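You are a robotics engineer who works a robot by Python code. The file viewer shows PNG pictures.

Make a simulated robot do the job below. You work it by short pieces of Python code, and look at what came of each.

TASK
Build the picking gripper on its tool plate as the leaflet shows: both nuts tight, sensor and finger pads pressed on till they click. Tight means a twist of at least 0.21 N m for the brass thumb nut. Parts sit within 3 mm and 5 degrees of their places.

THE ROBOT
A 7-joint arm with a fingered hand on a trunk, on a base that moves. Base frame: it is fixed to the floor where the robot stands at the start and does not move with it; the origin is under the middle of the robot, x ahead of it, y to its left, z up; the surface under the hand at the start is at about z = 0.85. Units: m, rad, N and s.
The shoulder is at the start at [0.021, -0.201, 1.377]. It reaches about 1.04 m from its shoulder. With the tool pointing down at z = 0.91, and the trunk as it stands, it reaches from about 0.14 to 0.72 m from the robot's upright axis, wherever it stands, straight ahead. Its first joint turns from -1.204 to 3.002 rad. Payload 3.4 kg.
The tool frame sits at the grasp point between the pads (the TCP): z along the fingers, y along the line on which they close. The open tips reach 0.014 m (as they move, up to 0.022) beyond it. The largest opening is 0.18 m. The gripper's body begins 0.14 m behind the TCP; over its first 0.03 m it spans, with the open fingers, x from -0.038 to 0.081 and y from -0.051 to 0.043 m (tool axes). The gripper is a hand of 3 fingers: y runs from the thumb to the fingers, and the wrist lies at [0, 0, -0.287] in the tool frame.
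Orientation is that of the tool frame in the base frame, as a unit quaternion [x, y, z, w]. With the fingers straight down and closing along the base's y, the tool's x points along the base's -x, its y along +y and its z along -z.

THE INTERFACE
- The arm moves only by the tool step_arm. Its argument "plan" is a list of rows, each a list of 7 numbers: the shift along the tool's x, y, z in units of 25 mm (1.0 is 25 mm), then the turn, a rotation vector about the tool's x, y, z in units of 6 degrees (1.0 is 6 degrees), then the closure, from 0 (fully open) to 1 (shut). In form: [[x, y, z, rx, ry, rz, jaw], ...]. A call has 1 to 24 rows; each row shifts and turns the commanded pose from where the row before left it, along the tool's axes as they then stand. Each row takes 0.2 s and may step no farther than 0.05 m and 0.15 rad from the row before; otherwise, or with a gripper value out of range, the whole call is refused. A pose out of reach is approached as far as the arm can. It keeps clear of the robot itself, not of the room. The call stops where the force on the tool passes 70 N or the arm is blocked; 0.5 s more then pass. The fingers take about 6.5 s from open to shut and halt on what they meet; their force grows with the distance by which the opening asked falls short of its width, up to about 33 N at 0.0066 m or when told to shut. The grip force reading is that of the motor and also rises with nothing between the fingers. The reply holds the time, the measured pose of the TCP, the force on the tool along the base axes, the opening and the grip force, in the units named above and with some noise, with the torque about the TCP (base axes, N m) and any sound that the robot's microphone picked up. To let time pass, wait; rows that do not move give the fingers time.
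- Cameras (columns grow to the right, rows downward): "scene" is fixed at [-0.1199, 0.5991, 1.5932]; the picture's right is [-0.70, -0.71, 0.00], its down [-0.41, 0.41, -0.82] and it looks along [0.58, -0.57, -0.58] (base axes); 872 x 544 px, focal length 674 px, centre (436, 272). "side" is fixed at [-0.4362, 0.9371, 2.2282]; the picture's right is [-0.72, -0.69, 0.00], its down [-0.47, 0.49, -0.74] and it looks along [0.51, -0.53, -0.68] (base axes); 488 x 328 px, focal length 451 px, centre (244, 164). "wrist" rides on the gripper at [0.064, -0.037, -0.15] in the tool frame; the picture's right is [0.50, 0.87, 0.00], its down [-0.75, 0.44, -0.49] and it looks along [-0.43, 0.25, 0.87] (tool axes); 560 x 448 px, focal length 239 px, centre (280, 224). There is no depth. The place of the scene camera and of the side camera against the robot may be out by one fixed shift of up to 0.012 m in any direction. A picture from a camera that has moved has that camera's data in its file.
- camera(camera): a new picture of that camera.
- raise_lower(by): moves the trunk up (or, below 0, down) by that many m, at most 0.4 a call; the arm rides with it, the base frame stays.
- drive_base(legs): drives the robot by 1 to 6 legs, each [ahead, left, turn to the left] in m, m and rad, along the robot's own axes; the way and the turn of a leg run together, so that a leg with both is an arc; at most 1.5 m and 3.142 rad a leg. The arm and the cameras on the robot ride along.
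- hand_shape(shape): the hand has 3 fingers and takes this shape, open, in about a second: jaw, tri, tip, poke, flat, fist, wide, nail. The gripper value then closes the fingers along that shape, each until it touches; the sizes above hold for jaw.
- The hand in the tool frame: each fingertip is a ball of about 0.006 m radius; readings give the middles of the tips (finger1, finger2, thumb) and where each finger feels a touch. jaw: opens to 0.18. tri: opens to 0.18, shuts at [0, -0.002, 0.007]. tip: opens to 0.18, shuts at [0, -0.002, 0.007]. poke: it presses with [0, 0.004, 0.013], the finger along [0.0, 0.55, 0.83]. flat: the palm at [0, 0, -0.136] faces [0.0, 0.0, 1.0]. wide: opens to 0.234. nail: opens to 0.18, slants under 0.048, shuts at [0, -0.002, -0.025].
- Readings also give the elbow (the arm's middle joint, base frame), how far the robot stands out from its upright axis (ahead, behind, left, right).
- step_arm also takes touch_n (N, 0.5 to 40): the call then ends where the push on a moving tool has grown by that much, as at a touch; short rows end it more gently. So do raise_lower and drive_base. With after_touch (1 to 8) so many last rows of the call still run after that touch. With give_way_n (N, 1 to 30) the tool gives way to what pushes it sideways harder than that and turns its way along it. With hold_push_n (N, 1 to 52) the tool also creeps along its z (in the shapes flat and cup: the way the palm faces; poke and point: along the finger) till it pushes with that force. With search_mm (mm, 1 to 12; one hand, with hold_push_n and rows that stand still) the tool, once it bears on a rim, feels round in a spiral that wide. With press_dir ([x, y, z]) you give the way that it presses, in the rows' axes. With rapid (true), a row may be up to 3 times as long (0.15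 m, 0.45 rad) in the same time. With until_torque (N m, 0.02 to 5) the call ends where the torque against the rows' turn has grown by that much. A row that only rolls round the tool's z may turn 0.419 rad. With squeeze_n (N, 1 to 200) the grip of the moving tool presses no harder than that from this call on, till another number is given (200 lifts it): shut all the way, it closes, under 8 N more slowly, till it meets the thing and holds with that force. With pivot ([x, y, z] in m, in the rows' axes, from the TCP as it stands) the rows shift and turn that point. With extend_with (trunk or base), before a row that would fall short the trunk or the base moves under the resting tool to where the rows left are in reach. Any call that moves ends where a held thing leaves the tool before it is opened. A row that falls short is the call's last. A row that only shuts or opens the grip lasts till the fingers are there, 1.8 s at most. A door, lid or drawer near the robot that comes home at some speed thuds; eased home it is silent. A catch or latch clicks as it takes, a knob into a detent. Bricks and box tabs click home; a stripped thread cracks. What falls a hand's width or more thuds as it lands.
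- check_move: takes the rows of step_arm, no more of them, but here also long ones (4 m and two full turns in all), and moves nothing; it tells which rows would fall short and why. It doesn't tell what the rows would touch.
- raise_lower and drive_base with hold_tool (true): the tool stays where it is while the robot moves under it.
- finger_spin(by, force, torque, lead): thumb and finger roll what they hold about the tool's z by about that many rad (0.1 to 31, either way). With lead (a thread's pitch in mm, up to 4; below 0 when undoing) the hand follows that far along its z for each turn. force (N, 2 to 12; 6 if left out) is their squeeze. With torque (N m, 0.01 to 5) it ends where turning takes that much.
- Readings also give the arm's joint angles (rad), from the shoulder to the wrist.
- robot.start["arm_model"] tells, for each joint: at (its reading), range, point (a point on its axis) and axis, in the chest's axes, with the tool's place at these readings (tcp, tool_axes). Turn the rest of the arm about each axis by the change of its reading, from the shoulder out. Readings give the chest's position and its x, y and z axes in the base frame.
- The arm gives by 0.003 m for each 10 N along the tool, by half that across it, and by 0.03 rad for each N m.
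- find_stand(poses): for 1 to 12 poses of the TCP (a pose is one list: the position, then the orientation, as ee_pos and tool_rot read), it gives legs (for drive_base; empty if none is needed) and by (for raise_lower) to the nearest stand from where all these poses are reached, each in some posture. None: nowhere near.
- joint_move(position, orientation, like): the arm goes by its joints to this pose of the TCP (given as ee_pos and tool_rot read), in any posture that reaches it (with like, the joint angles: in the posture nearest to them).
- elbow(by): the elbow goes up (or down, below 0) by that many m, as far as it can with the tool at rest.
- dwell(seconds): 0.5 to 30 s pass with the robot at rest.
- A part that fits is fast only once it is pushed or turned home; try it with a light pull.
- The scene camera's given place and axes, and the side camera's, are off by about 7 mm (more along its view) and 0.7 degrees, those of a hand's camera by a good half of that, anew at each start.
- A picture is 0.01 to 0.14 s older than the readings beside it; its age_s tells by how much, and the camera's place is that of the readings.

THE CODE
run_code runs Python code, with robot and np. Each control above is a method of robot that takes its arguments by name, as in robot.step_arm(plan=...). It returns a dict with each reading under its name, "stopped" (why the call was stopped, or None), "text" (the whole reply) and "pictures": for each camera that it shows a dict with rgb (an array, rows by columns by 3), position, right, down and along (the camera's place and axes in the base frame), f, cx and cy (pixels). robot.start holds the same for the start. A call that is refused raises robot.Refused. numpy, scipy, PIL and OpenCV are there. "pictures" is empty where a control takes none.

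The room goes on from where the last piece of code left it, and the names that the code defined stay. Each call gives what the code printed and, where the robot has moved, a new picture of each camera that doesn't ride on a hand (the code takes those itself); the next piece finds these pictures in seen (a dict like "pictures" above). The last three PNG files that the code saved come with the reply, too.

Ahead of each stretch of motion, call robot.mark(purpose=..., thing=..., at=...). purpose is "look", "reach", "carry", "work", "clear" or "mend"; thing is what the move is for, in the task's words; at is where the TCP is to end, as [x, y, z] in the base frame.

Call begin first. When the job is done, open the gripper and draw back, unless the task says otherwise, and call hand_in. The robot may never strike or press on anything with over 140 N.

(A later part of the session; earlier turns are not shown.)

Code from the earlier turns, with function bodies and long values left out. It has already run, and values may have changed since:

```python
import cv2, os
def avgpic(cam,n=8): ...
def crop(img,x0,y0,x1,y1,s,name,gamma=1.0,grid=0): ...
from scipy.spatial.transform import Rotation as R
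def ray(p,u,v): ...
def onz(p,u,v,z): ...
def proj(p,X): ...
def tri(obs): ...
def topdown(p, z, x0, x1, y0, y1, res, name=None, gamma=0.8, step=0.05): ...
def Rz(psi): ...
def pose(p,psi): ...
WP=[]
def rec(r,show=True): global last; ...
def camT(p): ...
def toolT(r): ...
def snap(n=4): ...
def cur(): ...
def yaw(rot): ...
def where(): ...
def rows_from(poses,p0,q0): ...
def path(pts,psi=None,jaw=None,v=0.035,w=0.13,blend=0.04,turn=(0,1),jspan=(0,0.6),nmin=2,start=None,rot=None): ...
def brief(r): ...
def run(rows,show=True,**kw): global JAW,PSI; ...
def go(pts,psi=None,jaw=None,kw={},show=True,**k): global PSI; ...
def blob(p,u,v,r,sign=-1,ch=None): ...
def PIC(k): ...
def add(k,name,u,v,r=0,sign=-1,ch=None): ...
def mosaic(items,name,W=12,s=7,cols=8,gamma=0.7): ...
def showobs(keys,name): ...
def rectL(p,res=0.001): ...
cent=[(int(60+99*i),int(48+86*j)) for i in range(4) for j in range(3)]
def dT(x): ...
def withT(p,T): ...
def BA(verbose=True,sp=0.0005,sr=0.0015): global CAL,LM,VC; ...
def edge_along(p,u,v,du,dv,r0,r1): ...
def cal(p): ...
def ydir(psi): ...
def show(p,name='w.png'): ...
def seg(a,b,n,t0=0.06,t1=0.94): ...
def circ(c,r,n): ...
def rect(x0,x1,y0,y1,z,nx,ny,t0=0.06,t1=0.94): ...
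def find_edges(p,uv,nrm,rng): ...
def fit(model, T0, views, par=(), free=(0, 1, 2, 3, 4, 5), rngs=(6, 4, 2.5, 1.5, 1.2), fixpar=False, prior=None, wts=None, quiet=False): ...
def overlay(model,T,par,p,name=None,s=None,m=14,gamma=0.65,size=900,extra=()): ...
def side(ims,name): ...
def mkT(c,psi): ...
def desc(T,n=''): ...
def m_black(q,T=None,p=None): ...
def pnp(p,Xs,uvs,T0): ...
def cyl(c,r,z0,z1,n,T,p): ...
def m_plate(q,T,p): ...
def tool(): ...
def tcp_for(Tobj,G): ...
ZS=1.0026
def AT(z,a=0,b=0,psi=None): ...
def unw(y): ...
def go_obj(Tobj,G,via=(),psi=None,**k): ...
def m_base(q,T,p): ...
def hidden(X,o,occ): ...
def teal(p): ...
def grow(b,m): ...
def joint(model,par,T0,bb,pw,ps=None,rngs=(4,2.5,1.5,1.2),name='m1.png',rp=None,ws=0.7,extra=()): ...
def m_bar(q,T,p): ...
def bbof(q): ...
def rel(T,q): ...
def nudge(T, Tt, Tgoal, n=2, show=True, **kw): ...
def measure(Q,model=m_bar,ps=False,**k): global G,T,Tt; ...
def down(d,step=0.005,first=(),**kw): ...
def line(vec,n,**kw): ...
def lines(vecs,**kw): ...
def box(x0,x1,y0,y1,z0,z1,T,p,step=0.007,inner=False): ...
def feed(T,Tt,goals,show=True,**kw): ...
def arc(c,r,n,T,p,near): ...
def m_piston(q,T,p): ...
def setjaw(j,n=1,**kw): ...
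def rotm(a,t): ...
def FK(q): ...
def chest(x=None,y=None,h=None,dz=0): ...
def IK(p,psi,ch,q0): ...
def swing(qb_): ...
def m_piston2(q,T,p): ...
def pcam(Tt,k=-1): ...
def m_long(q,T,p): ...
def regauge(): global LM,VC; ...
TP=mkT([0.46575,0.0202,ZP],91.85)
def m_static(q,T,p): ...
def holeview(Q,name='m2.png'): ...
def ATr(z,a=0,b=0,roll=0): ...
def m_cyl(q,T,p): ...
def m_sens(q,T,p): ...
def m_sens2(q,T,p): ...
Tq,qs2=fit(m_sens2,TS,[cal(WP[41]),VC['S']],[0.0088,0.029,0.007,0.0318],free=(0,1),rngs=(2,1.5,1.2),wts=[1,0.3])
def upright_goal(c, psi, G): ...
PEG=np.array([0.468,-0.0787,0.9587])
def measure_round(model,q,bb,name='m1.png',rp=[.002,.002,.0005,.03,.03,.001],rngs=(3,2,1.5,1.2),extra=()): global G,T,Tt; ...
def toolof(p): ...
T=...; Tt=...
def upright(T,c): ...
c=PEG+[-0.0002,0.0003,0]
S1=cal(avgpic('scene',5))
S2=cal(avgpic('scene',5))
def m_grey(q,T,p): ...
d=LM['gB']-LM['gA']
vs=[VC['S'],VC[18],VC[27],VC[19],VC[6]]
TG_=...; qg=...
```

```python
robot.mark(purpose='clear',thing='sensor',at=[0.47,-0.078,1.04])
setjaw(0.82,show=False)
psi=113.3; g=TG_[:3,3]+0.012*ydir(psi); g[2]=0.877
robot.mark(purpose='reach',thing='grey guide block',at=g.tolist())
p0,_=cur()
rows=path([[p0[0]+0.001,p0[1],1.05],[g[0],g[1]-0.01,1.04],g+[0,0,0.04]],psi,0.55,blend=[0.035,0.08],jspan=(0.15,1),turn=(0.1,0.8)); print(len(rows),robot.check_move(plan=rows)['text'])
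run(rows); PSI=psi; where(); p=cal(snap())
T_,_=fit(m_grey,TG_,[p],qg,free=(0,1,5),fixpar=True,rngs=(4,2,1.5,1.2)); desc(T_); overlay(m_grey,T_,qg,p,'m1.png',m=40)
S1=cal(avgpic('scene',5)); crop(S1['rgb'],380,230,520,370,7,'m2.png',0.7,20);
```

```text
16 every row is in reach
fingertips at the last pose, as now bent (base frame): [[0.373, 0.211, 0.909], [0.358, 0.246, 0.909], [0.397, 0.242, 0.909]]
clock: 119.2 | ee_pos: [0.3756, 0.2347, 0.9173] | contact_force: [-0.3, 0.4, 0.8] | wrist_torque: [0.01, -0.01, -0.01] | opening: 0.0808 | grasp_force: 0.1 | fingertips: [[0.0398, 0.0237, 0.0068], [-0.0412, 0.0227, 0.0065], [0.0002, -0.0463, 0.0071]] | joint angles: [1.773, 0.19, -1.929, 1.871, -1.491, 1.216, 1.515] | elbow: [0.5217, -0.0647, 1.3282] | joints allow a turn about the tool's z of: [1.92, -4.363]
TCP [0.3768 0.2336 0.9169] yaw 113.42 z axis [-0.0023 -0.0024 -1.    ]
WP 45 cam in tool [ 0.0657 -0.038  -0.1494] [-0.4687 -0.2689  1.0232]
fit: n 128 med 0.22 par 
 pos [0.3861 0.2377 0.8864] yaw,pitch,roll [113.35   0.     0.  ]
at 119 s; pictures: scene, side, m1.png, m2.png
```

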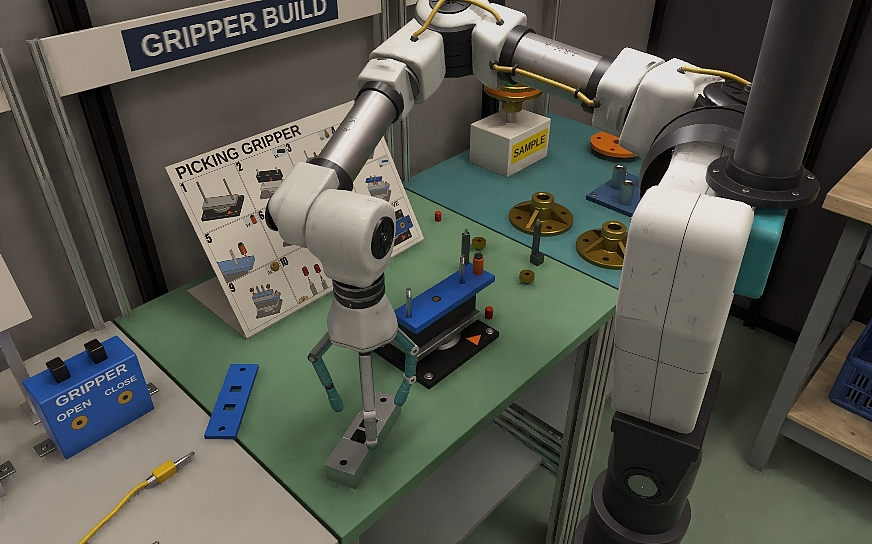

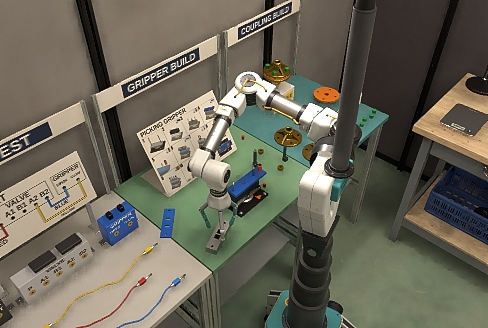

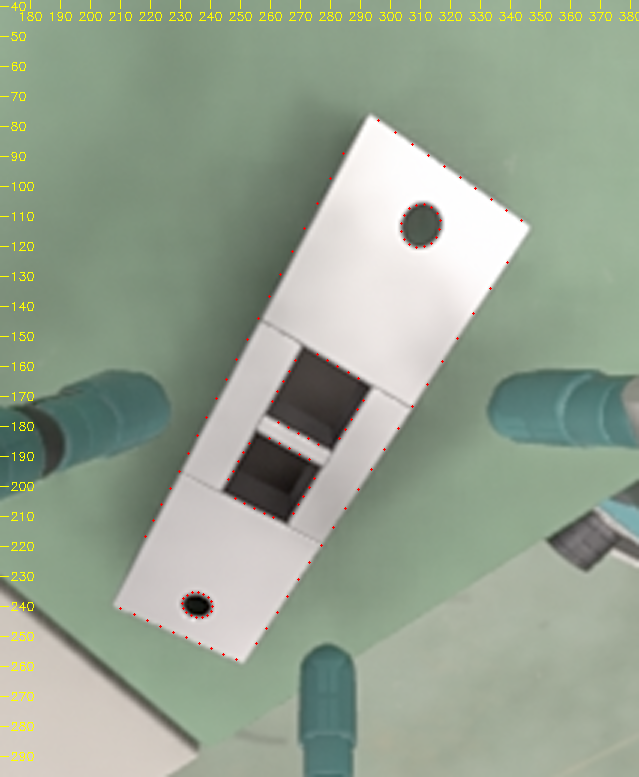

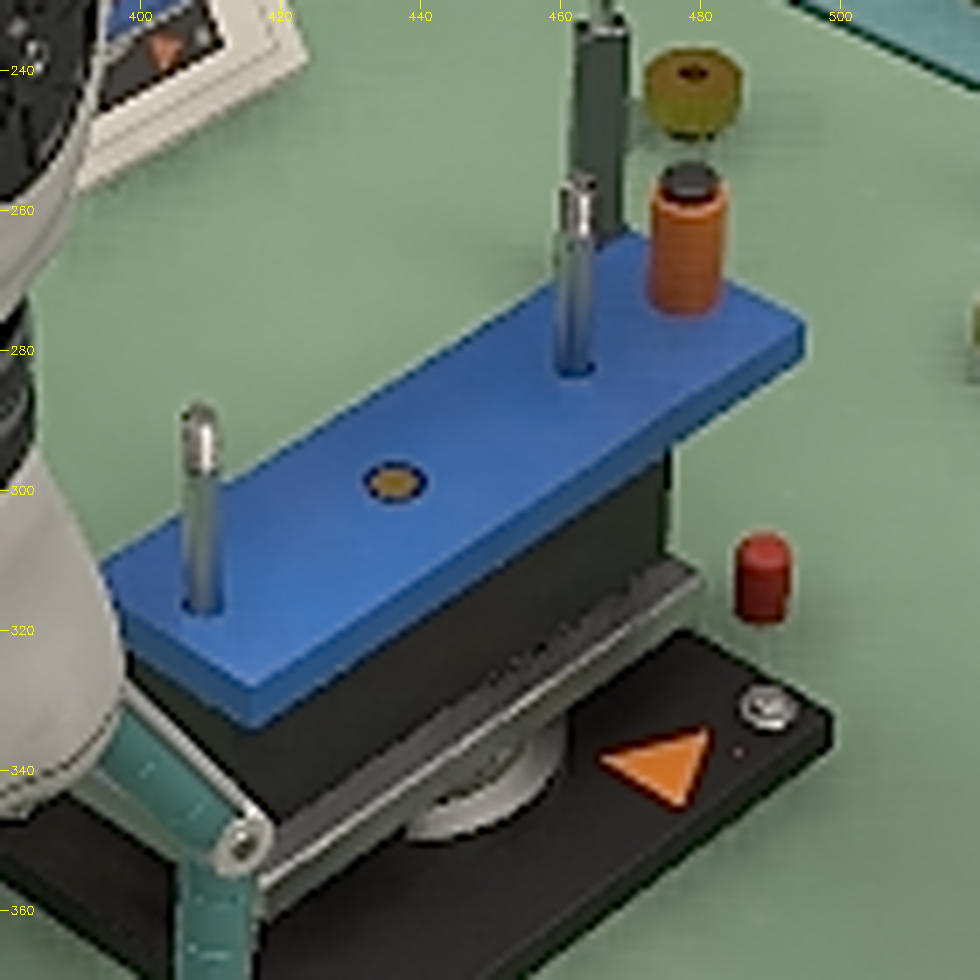

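```python
g=T_[:3,3]+0.012*ydir(psi); g[2]=0.876
go([g+[0,0,0.02],g],psi,0.58,v=0.015,blend=0.008); p=cal(snap())
T_,_=fit(m_grey,T_,[p],qg,free=(0,1,5),fixpar=True,rngs=(4,2,1.5,1.2)); Gx=np.linalg.inv(tool())@T_; desc(Gx)
if abs(Gx[0,3])<0.003 and abs(Gx[1,3]+0.012)<0.003:
    setjaw(1.0,2,squeeze_n=13); p=cal(snap())
    T_,_=fit(m_grey,T_,[p],qg,fixpar=True,rngs=(8,4,2,1.5,1.2)); desc(T_); G=np.linalg.inv(tool())@T_; desc(G)
overlay(m_grey,T_,qg,p,'m1.png',m=40);
```

```text
clock: 120.7 | ee_pos: [0.3742, 0.2329, 0.8744] | contact_force: [0.4, 0.6, 0.1] | wrist_torque: [-0.01, 0.04, 0.01] | opening: 0.0755 | grasp_force: 0.0 | fingertips: [[0.038, 0.0216, 0.0069], [-0.0382, 0.022, 0.0072], [0.0002, -0.0437, 0.0068]] | joint angles: [1.717, 0.166, -1.988, 1.854, -1.567, 1.157, 1.541] | elbow: [0.5201, -0.0552, 1.3059] | joints allow a turn about the tool's z of: [1.396, -4.538]
TCP [0.3733 0.2337 0.8766] yaw 113.37 z axis [ 0.002   0.0044 -1.    ]
WP 46 cam in tool [ 0.0631 -0.0365 -0.1521] [-0.466  -0.2702  1.0236]
fit: n 118 med 0.27 par 
 pos [ 0.0003 -0.0123 -0.0098] yaw,pitch,roll [-179.71   -0.19 -179.8 ]
clock: 123.8 | ee_pos: [0.3737, 0.2325, 0.8743] | contact_force: [-0.6, -0.7, -0.9] | mean force: [-0.46, -0.42, 0.03] | wrist_torque: [-0.05, 0.03, -0.01] | opening: 0.0476 | grasp_force: 12.8 | fingertips: [[0.0064, 0.0102, 0.0047], [-0.0112, 0.0092, 0.0047], [-0.0003, -0.0411, 0.0065]] | touch: [[0.0079, 0.006, 0.0047], [-0.0107, 0.0059, 0.0052], [0.0003, -0.0377, 0.0068]] | joint angles: [1.717, 0.166, -1.988, 1.854, -1.567, 1.157, 1.541] | elbow: [0.5201, -0.0552, 1.3059] | joints allow a turn about the tool's z of: [1.396, -4.538]
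WP 47 cam in tool [ 0.0631 -0.0367 -0.1521] [-0.4664 -0.2696  1.023 ]
fit: n 131 med 0.20 par 
 pos [0.387  0.24   0.8876] yaw,pitch,roll [112.89  -0.38  -0.16]
 pos [-0.0005 -0.0155 -0.011 ] yaw,pitch,roll [-179.48    0.2  -179.98]
at 124 s; pictures: scene, side, m1.png
```

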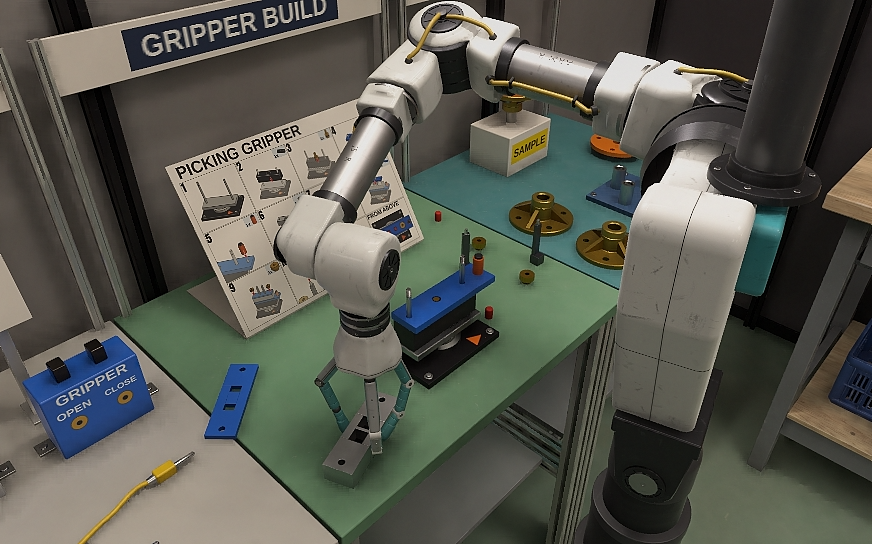

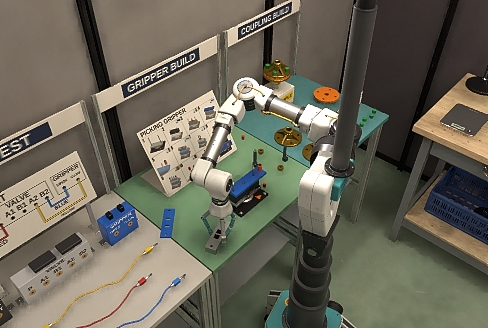

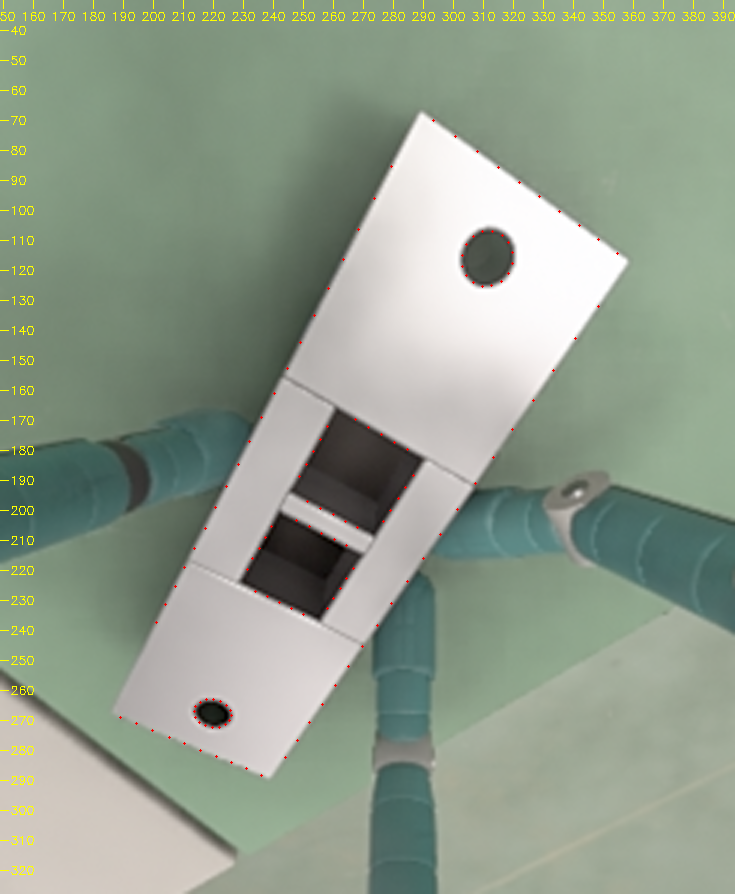

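```python
QG=(-0.0725,0.0725,0.0439,0.0293,[(-0.0599,0.0045),(0.0599,0.0045),(-0.0126,0.0202,0.02),(0.0126,0.0202,0.02)]); H=QG[3]
robot.mark(purpose='carry',thing='grey guide block',at=[0.45,0.02,0.97])
t,q=tcp_for(AT(ZS+H+0.012),G); p0,_=cur()
go([[p0[0],p0[1]-0.003,1.06],t+[-0.003,0.012,0.022],t],unw(yaw(q)),rot=q,v=0.028,blend=[0.06,0.03],turn=(0.25,0.9))
measure(QG,rngs=(7,4,2.5,1.5,1.2)); holeview(QG)
```

```text
clock: 127.7 | ee_pos: [0.4476, 0.0171, 1.0314] | contact_force: [-0.1, -0.6, -4.6] | wrist_torque: [0.02, 0.08, 0.0] | opening: 0.0476 | grasp_force: 12.8 | fingertips: [[0.0091, 0.0084, 0.0046], [-0.0119, 0.0088, 0.0049], [-0.0005, -0.0429, 0.0067]] | touch: [[0.0075, 0.0051, 0.005], [-0.0121, 0.0048, 0.005], [-0.0003, -0.0398, 0.0066]] | joint angles: [2.002, 0.888, -1.895, 2.183, -1.368, 1.438, 1.491] | elbow: [0.4593, -0.3286, 1.3652] | joints allow a turn about the tool's z of: [1.571, -4.363]
TCP [0.4475 0.0166 1.0319] yaw 92.14 z axis [ 0.0002 -0.0083 -1.    ]
WP 48 cam in tool [ 0.0645 -0.0373 -0.1504] [-0.4684 -0.2676  1.023 ]
edges [58, 124] tool corr [-0.0007  0.0004  0.0002  0.0022  0.0001  0.0005]
holes (bottom) rel. to stud tips mm: [array([-1.6,  1.6, 10. ]), array([-1.6,  0.7,  9.4])] ypr [-0.46  0.31 -0.9 ]
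at 128 s; pictures: scene, side, m1.png, m2.png
```

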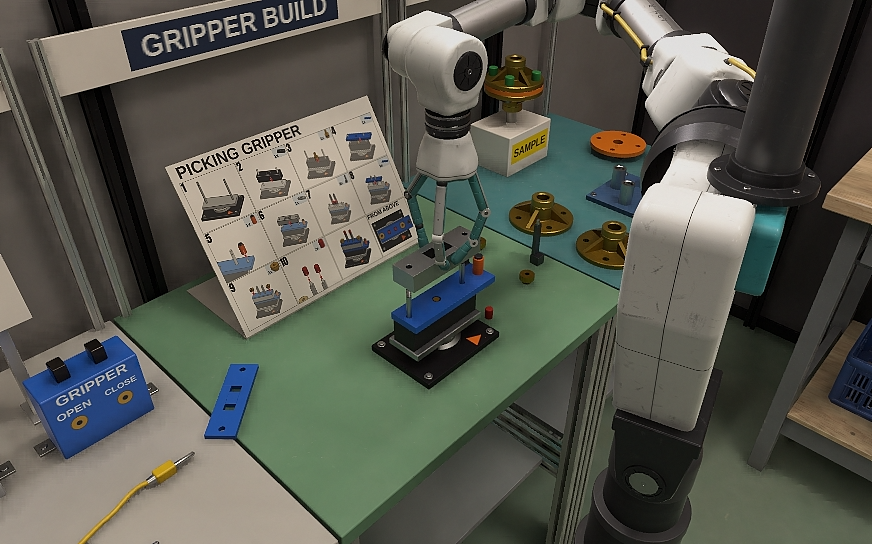

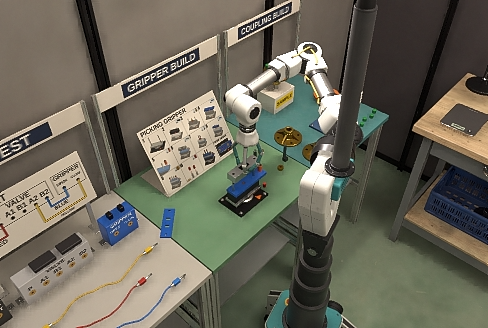

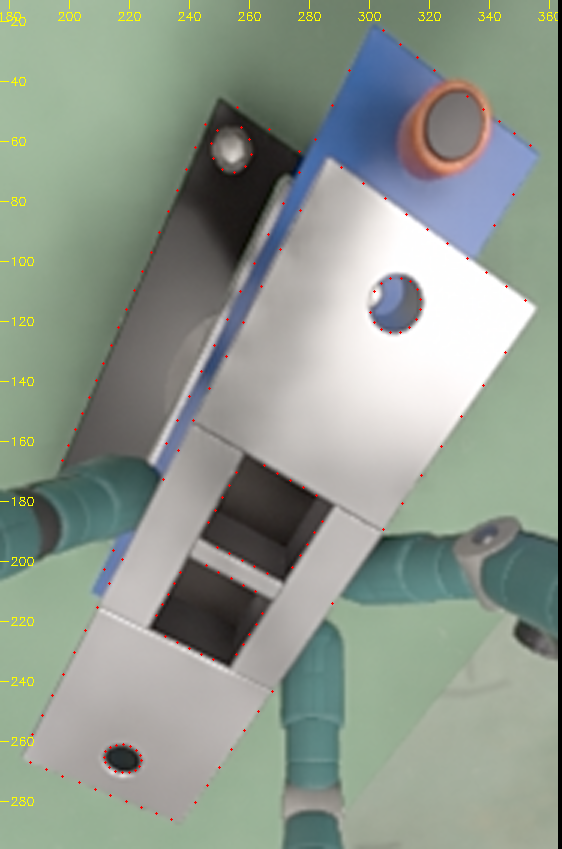

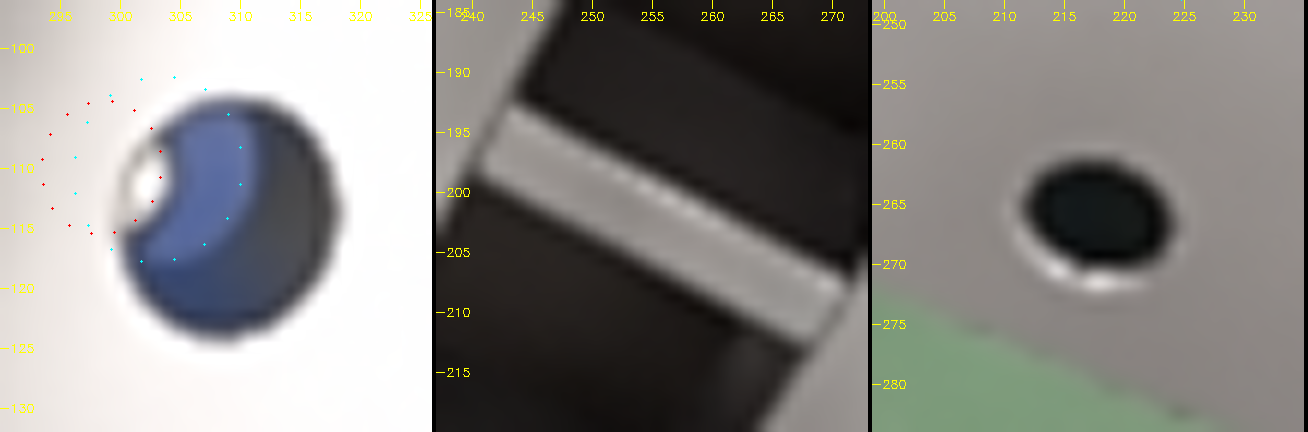

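```python
def m_barh(q,T,p):
    M=m_bar(q,T,p)
    if p['f']<300: M+=arc([-0.0599,0,-q[3]],0.0046,15,T,p,False)[3:-3]*2
    return M
T,Tt=joint(m_barh,QG,T,bbof(QG),cal(WP[-1]),cal(avgpic('scene',6)),ws=0.4,rngs=(2.5,1.5,1.2),name=None); rel(T,QG); G=np.linalg.inv(Tt)@T
feed(T,Tt,[AT(ZS+H+d,0,0.0002) for d in (0.007,0.004,0.002)]); measure(QG,m_barh,name=None); holeview(QG)
```

```text
edges [56, 142, 150] tool corr [-0.0001  0.0003 -0.0003  0.0017 -0.0001  0.0004]
holes (bottom) rel. to stud tips mm: [array([-2.4,  1.9, 11.5]), array([-2.4,  0.9, 10. ])] ypr [-0.48  0.73 -0.32]
clock: 128.6 | ee_pos: [0.4494, 0.0205, 1.025] | contact_force: [-0.8, -1.2, -4.5] | wrist_torque: [-0.05, 0.09, 0.0] | opening: 0.0476 | grasp_force: 12.8 | fingertips: [[0.0091, 0.0084, 0.0046], [-0.0119, 0.0088, 0.0049], [-0.0005, -0.0429, 0.0067]] | touch: [[0.0071, 0.0043, 0.0052], [-0.0119, 0.0051, 0.0053], [-0.0003, -0.0393, 0.0077]] | joint angles: [1.984, 0.89, -1.899, 2.176, -1.382, 1.421, 1.477] | elbow: [0.4629, -0.329, 1.3619] | joints allow a turn about the tool's z of: [1.571, -4.363]
WP 49 cam in tool [ 0.0641 -0.0375 -0.1501] [-0.4655 -0.2689  1.0227]
edges [48, 141] tool corr [-0.0003  0.0003  0.      0.0002 -0.      0.0004]
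holes (bottom) rel. to stud tips mm: [array([ 2., -1.,  3.]), array([ 2. , -1. ,  3.6])] ypr [ 0.02 -0.3   0.05]
at 129 s; pictures: scene, side, m2.png
```

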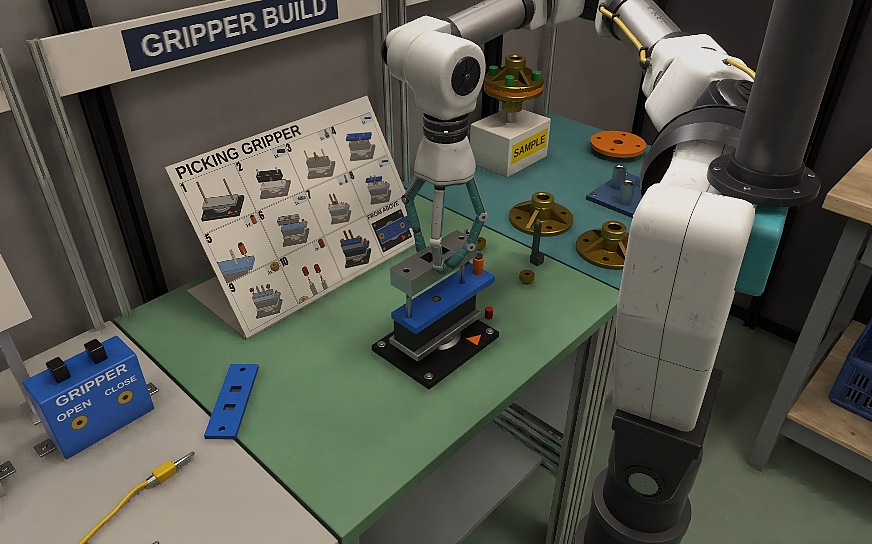

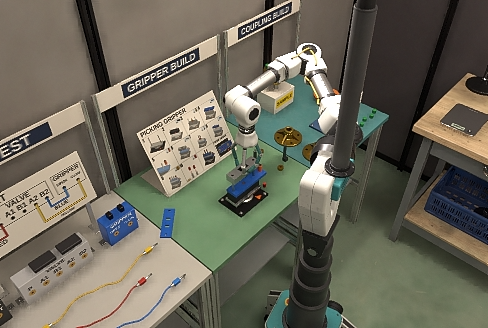

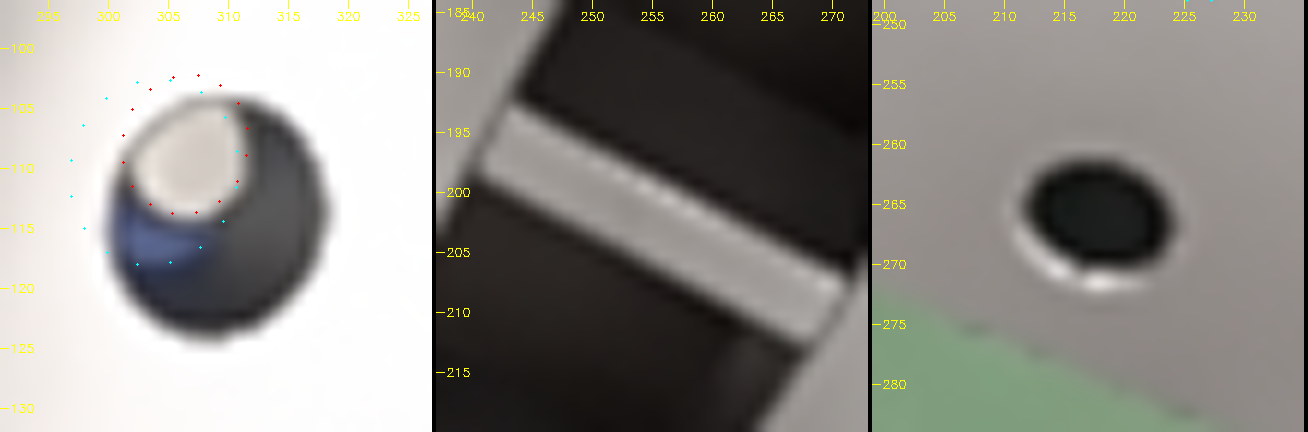

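```python
feed(T,Tt,[AT(ZS+H+d,0.0005,-0.0001) for d in (0.0028,0.002,0.001,0,-0.0012,-0.003,-0.006,-0.009)],touch_n=4); measure(QG,m_barh,name=None); holeview(QG)
```

```text
clock: 130.7 | ee_pos: [0.4497, 0.02, 1.0112] | contact_force: [-0.8, -0.2, -4.3] | wrist_torque: [-0.03, 0.06, 0.03] | opening: 0.0475 | grasp_force: 13.1 | fingertips: [[0.0091, 0.0084, 0.0046], [-0.0119, 0.0088, 0.0049], [-0.0005, -0.0429, 0.0067]] | touch: [[0.008, 0.0049, 0.0043], [-0.012, 0.0049, 0.0055], [-0.0011, -0.0389, 0.0071]] | joint angles: [1.962, 0.892, -1.909, 2.183, -1.412, 1.403, 1.484] | elbow: [0.4636, -0.3286, 1.3535] | joints allow a turn about the tool's z of: [1.571, -4.363]
WP 50 cam in tool [ 0.0643 -0.0361 -0.1501] [-0.4669 -0.2697  1.0243]
edges [60, 140] tool corr [ 0.0001 -0.0001 -0.0001  0.0013  0.0007 -0.0007]
holes (bottom) rel. to stud tips mm: [array([ 0.9,  0.6, -9.8]), array([  0.9,   0.6, -10.4])] ypr [-0.01  0.3   1.47]
at 131 s; pictures: scene, side, m2.png
```

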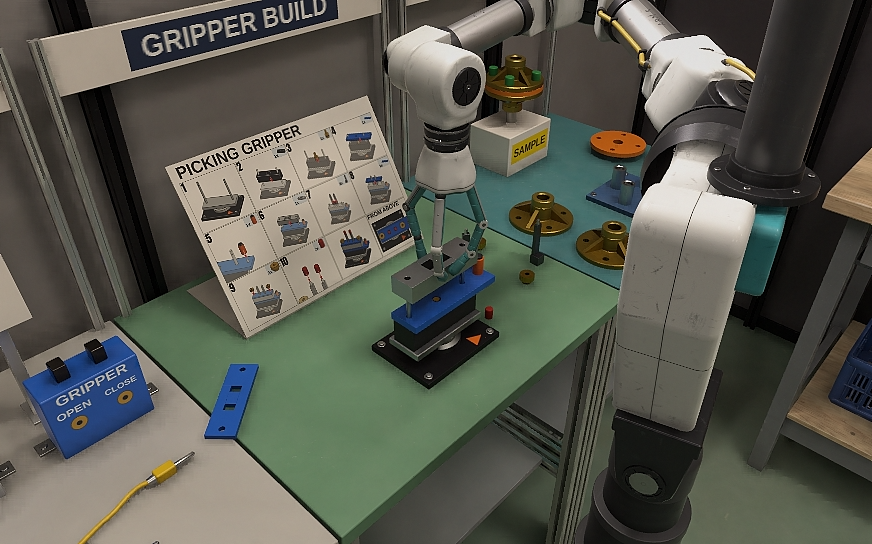

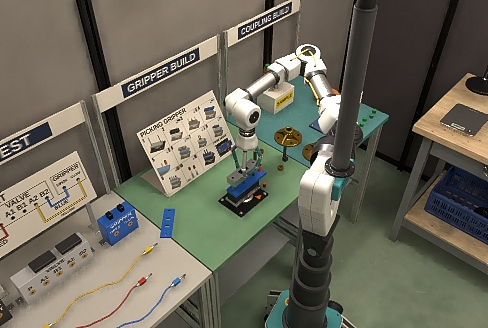

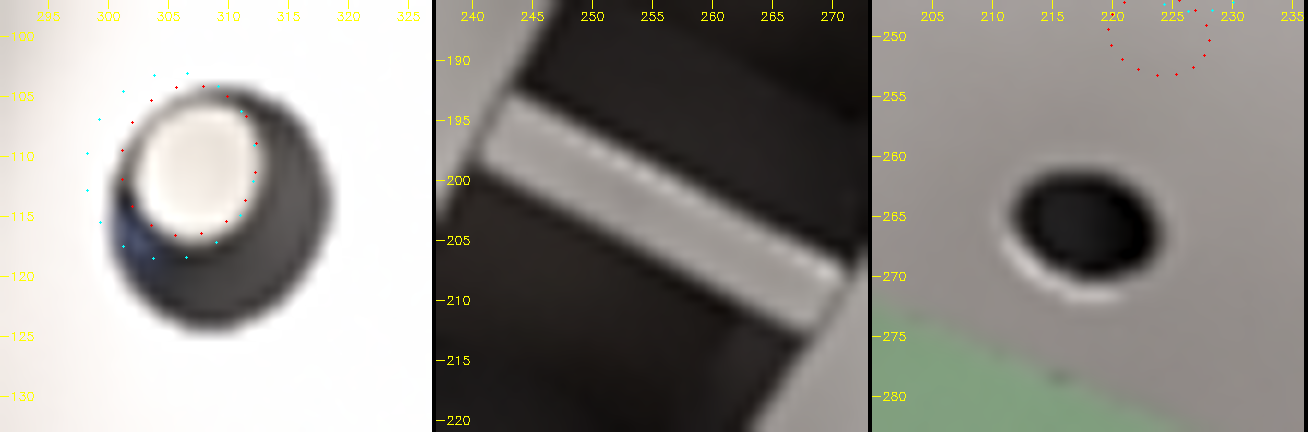

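```python
ex,ey=TP[:3,0],TP[:3,1]; dv=-0.0007*ex+0.001*ey
lines([dv*0.5+[0,0,-0.0003],dv*0.5+[0,0,-0.0007]]+[[0,0,-0.001]]*4+[[0,0,-0.0015]]*2,touch_n=4); measure(QG,name=None); holeview(QG)
```

```text
clock: 132.8 | ee_pos: [0.4494, 0.0183, 1.0079] | contact_force: [-0.5, 0.5, -1.6] | wrist_torque: [-0.01, 0.05, -0.01] | opening: 0.0475 | grasp_force: 12.7 | fingertips: [[0.0091, 0.0084, 0.0046], [-0.0119, 0.0088, 0.0049], [-0.0005, -0.0429, 0.0067]] | touch: [[0.0081, 0.0051, 0.005], [-0.0118, 0.0053, 0.0049], [-0.0003, -0.0392, 0.0073]] | joint angles: [1.967, 0.894, -1.927, 2.189, -1.417, 1.389, 1.484] | elbow: [0.4647, -0.3303, 1.3527] | joints allow a turn about the tool's z of: [1.571, -4.363] | stopped in row 8: the force on the tool changed by as much as was asked; the commanded pose now lies on the row's line, as far along as the tool got
WP 51 cam in tool [ 0.0643 -0.0363 -0.1508] [-0.4682 -0.2678  1.0228]
edges [57, 123] tool corr [0.0004 0.0005 0.0003 0.0019 0.0004 0.0002]
holes (bottom) rel. to stud tips mm: [array([ -1.1,   0.5, -13.2]), array([ -1.1,   0.5, -12.9])] ypr [-0.01 -0.19 -0.77]
at 133 s; pictures: scene, side, m2.png
```

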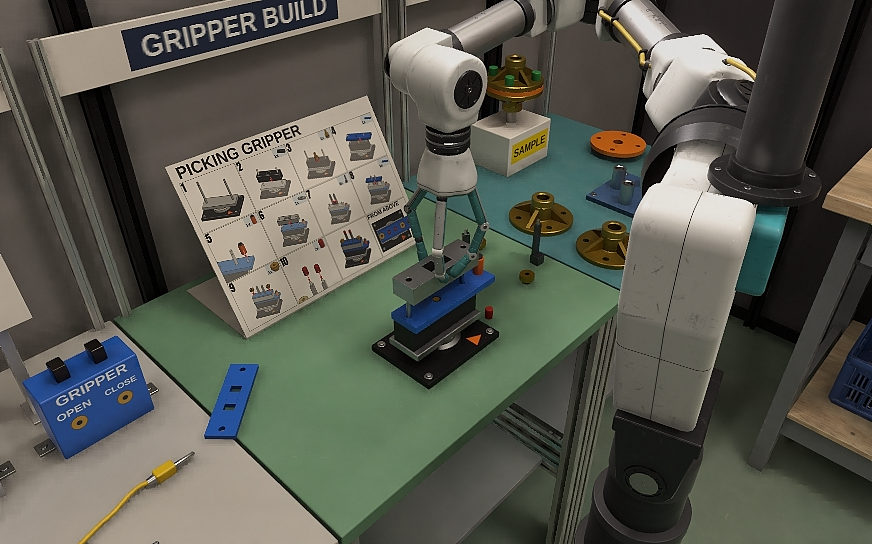

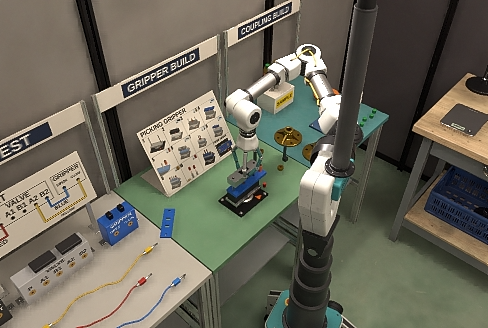

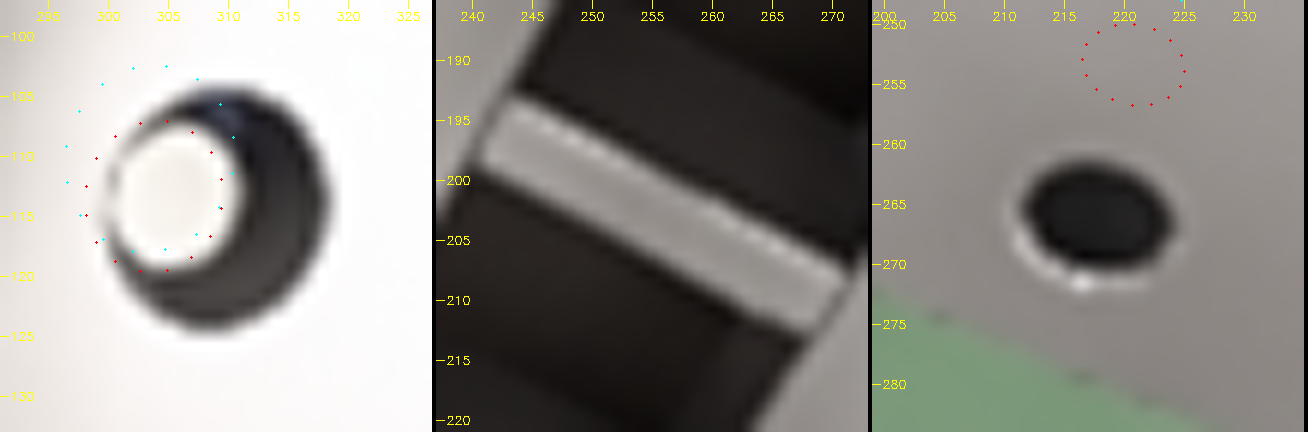

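```python
lines([0.0003*ex,0.0003*ex,0.00025*ex+[0,0,-0.0001],0.0002*ex+[0,0,-0.0002],0.0001*ex+[0,0,-0.0005]]+[[0,0,-0.001]]*4,touch_n=6); measure(QG,name=None); holeview(QG)
```

```text
clock: 135.1 | ee_pos: [0.4482, 0.0206, 1.0019] | contact_force: [0.6, 1.6, -4.7] | wrist_torque: [0.01, 0.1, -0.01] | opening: 0.0475 | grasp_force: 13.4 | fingertips: [[0.0091, 0.0084, 0.0046], [-0.0119, 0.0088, 0.0049], [-0.0005, -0.0429, 0.0067]] | touch: [[0.0077, 0.0049, 0.0049], [-0.0121, 0.0036, 0.0052], [-0.0005, -0.0382, 0.0075]] | joint angles: [1.957, 0.888, -1.929, 2.189, -1.428, 1.382, 1.492] | elbow: [0.4625, -0.3258, 1.3546] | joints allow a turn about the tool's z of: [1.571, -4.363]
WP 52 cam in tool [ 0.0656 -0.0358 -0.1515] [-0.4666 -0.2677  1.0242]
edges [58, 123] tool corr [-0.     -0.0003  0.0005  0.0018 -0.0001 -0.0003]
holes (bottom) rel. to stud tips mm: [array([  0.3,   1.1, -19.3]), array([  0.3,   1.2, -18.6])] ypr [ 0.04 -0.32 -0.1 ]
at 135 s; pictures: scene, side, m2.png
```

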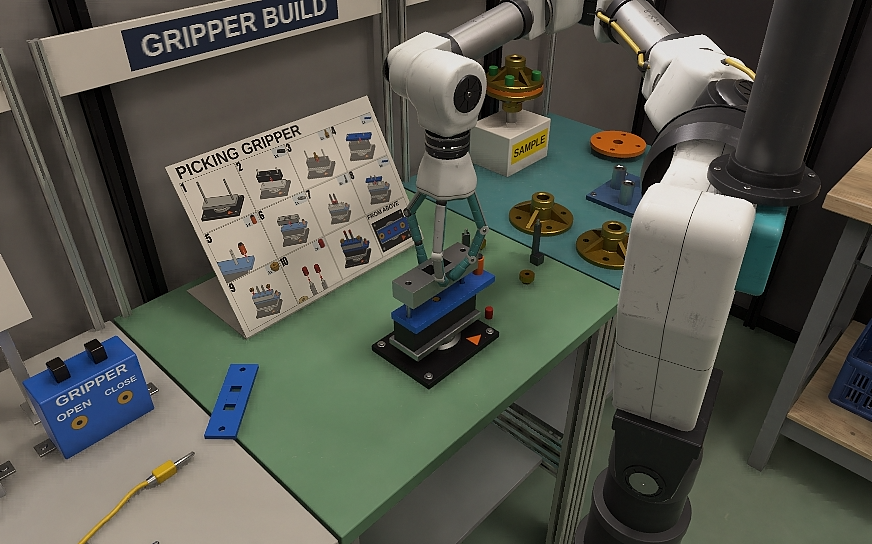

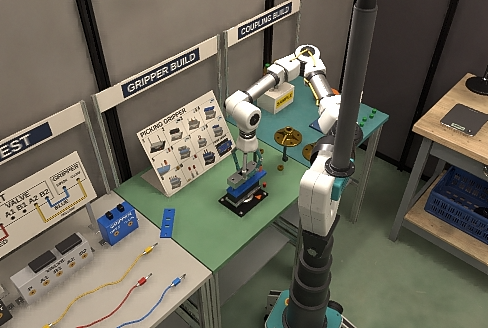

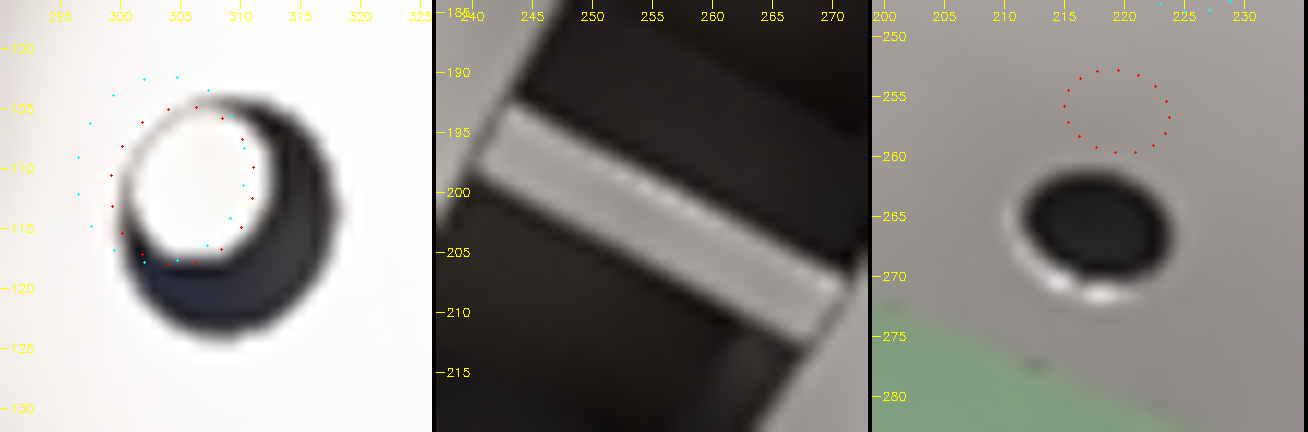

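```python
z=T[2,3]; zs=list(np.linspace(z,0.986,6)[1:])+[0.9835,0.9815,0.980,0.979]
feed(T,Tt,[AT(a,0.0003,0.0006) for a in zs],touch_n=7,give_way_n=2); measure(QG,name=None); desc(T)
ims=[]
for k,n in [('S','f1'),(2,'f1'),(3,'f1'),(4,'f1'),(40,'f1'),(41,'f1')]:
    p=VC[k] if k in VC else cal(WP[k]); uv=proj(p,np.array([LM[n],[*LM[n][:2],0.8575]])); m=18 if k in (4,40,41) else 10
    x0,y0=np.maximum(uv.min(0).astype(int)-m,0); x1,y1=uv.max(0).astype(int)+m; ims.append(crop(p['rgb'],x0,y0,x1,y1,max(3,int(260/(x1-x0))),None,0.55,10))
side(ims,'m1.png'); ims=[]
for k,n in [('S','f2'),(2,'f2'),(3,'f2'),(1,'f2')]:
    p=VC[k] if k in VC else cal(WP[k]); uv=proj(p,np.array([LM[n],[*LM[n][:2],0.8575]])); m=13
    x0,y0=np.maximum(uv.min(0).astype(int)-m,0); x1,y1=uv.max(0).astype(int)+m; ims.append(crop(p['rgb'],x0,y0,x1,y1,max(3,int(340/(x1-x0))),None,0.55,10))
side(ims,'m2.png'); print(LM['f1'],LM['f2'])
def leafview(p,a0,a1,b0,b1,res=0.0002):
    P=np.array([LM[f'L{i}'] for i in range(12) if f'L{i}' in LM]); cs=np.array([cent[i] for i in range(12) if f'L{i}' in LM])*0.001
    M=np.linalg.lstsq(np.c_[cs,np.ones(len(cs))],P,rcond=None)[0]
    A,B=np.meshgrid(np.arange(a1,a0,-res),np.arange(b1,b0,-res)); uv=proj(p,A[...,None]*M[0]+B[...,None]*M[1]+M[2]).astype(np.float32)
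    return np.clip(cv2.remap(np.asarray(p['rgb'],np.float32),uv[...,0]-.5,uv[...,1]-.5,cv2.INTER_CUBIC)*1.2,0,255).astype(np.uint8)
side([leafview(VC[3],0,0.215,0.0,0.185,0.0003),leafview(VC[4],0,0.215,0.0,0.185,0.0003)],'m3.png')
```

```text
clock: 137.3 | ee_pos: [0.4482, 0.02, 0.9698] | contact_force: [0.6, -1.2, -0.7] | wrist_torque: [0.03, -0.01, 0.0] | opening: 0.0456 | grasp_force: 12.9 | fingertips: [[0.0039, 0.0095, 0.005], [-0.0074, 0.0097, 0.0036], [0.0002, -0.0418, 0.007]] | touch: [[0.0034, 0.0057, 0.004], [-0.0052, 0.0057, 0.0038], [-0.0013, -0.0379, 0.007]] | joint angles: [1.895, 0.869, -1.957, 2.182, -1.497, 1.347, 1.51] | elbow: [0.4766, -0.3179, 1.3378] | joints allow a turn about the tool's z of: [1.396, -4.363]
WP 53 cam in tool [ 0.0648 -0.0377 -0.1498] [-0.4661 -0.2688  1.0212]
edges [72, 120] tool corr [ 0.0003  0.0004 -0.0004  0.002   0.0002  0.001 ]
holes (bottom) rel. to stud tips mm: [array([  0.2,   1.2, -51.6]), array([  0.2,   1.5, -51.3])] ypr [ 0.17 -0.16  0.05]
 pos [0.4644 0.0203 0.9805] yaw,pitch,roll [92.02 -0.16  0.05]
[ 0.5737 -0.1627  0.9513] [ 0.5026 -0.2832  0.9515]
at 137 s; pictures: scene, side, m1.png, m2.png, m3.png
```

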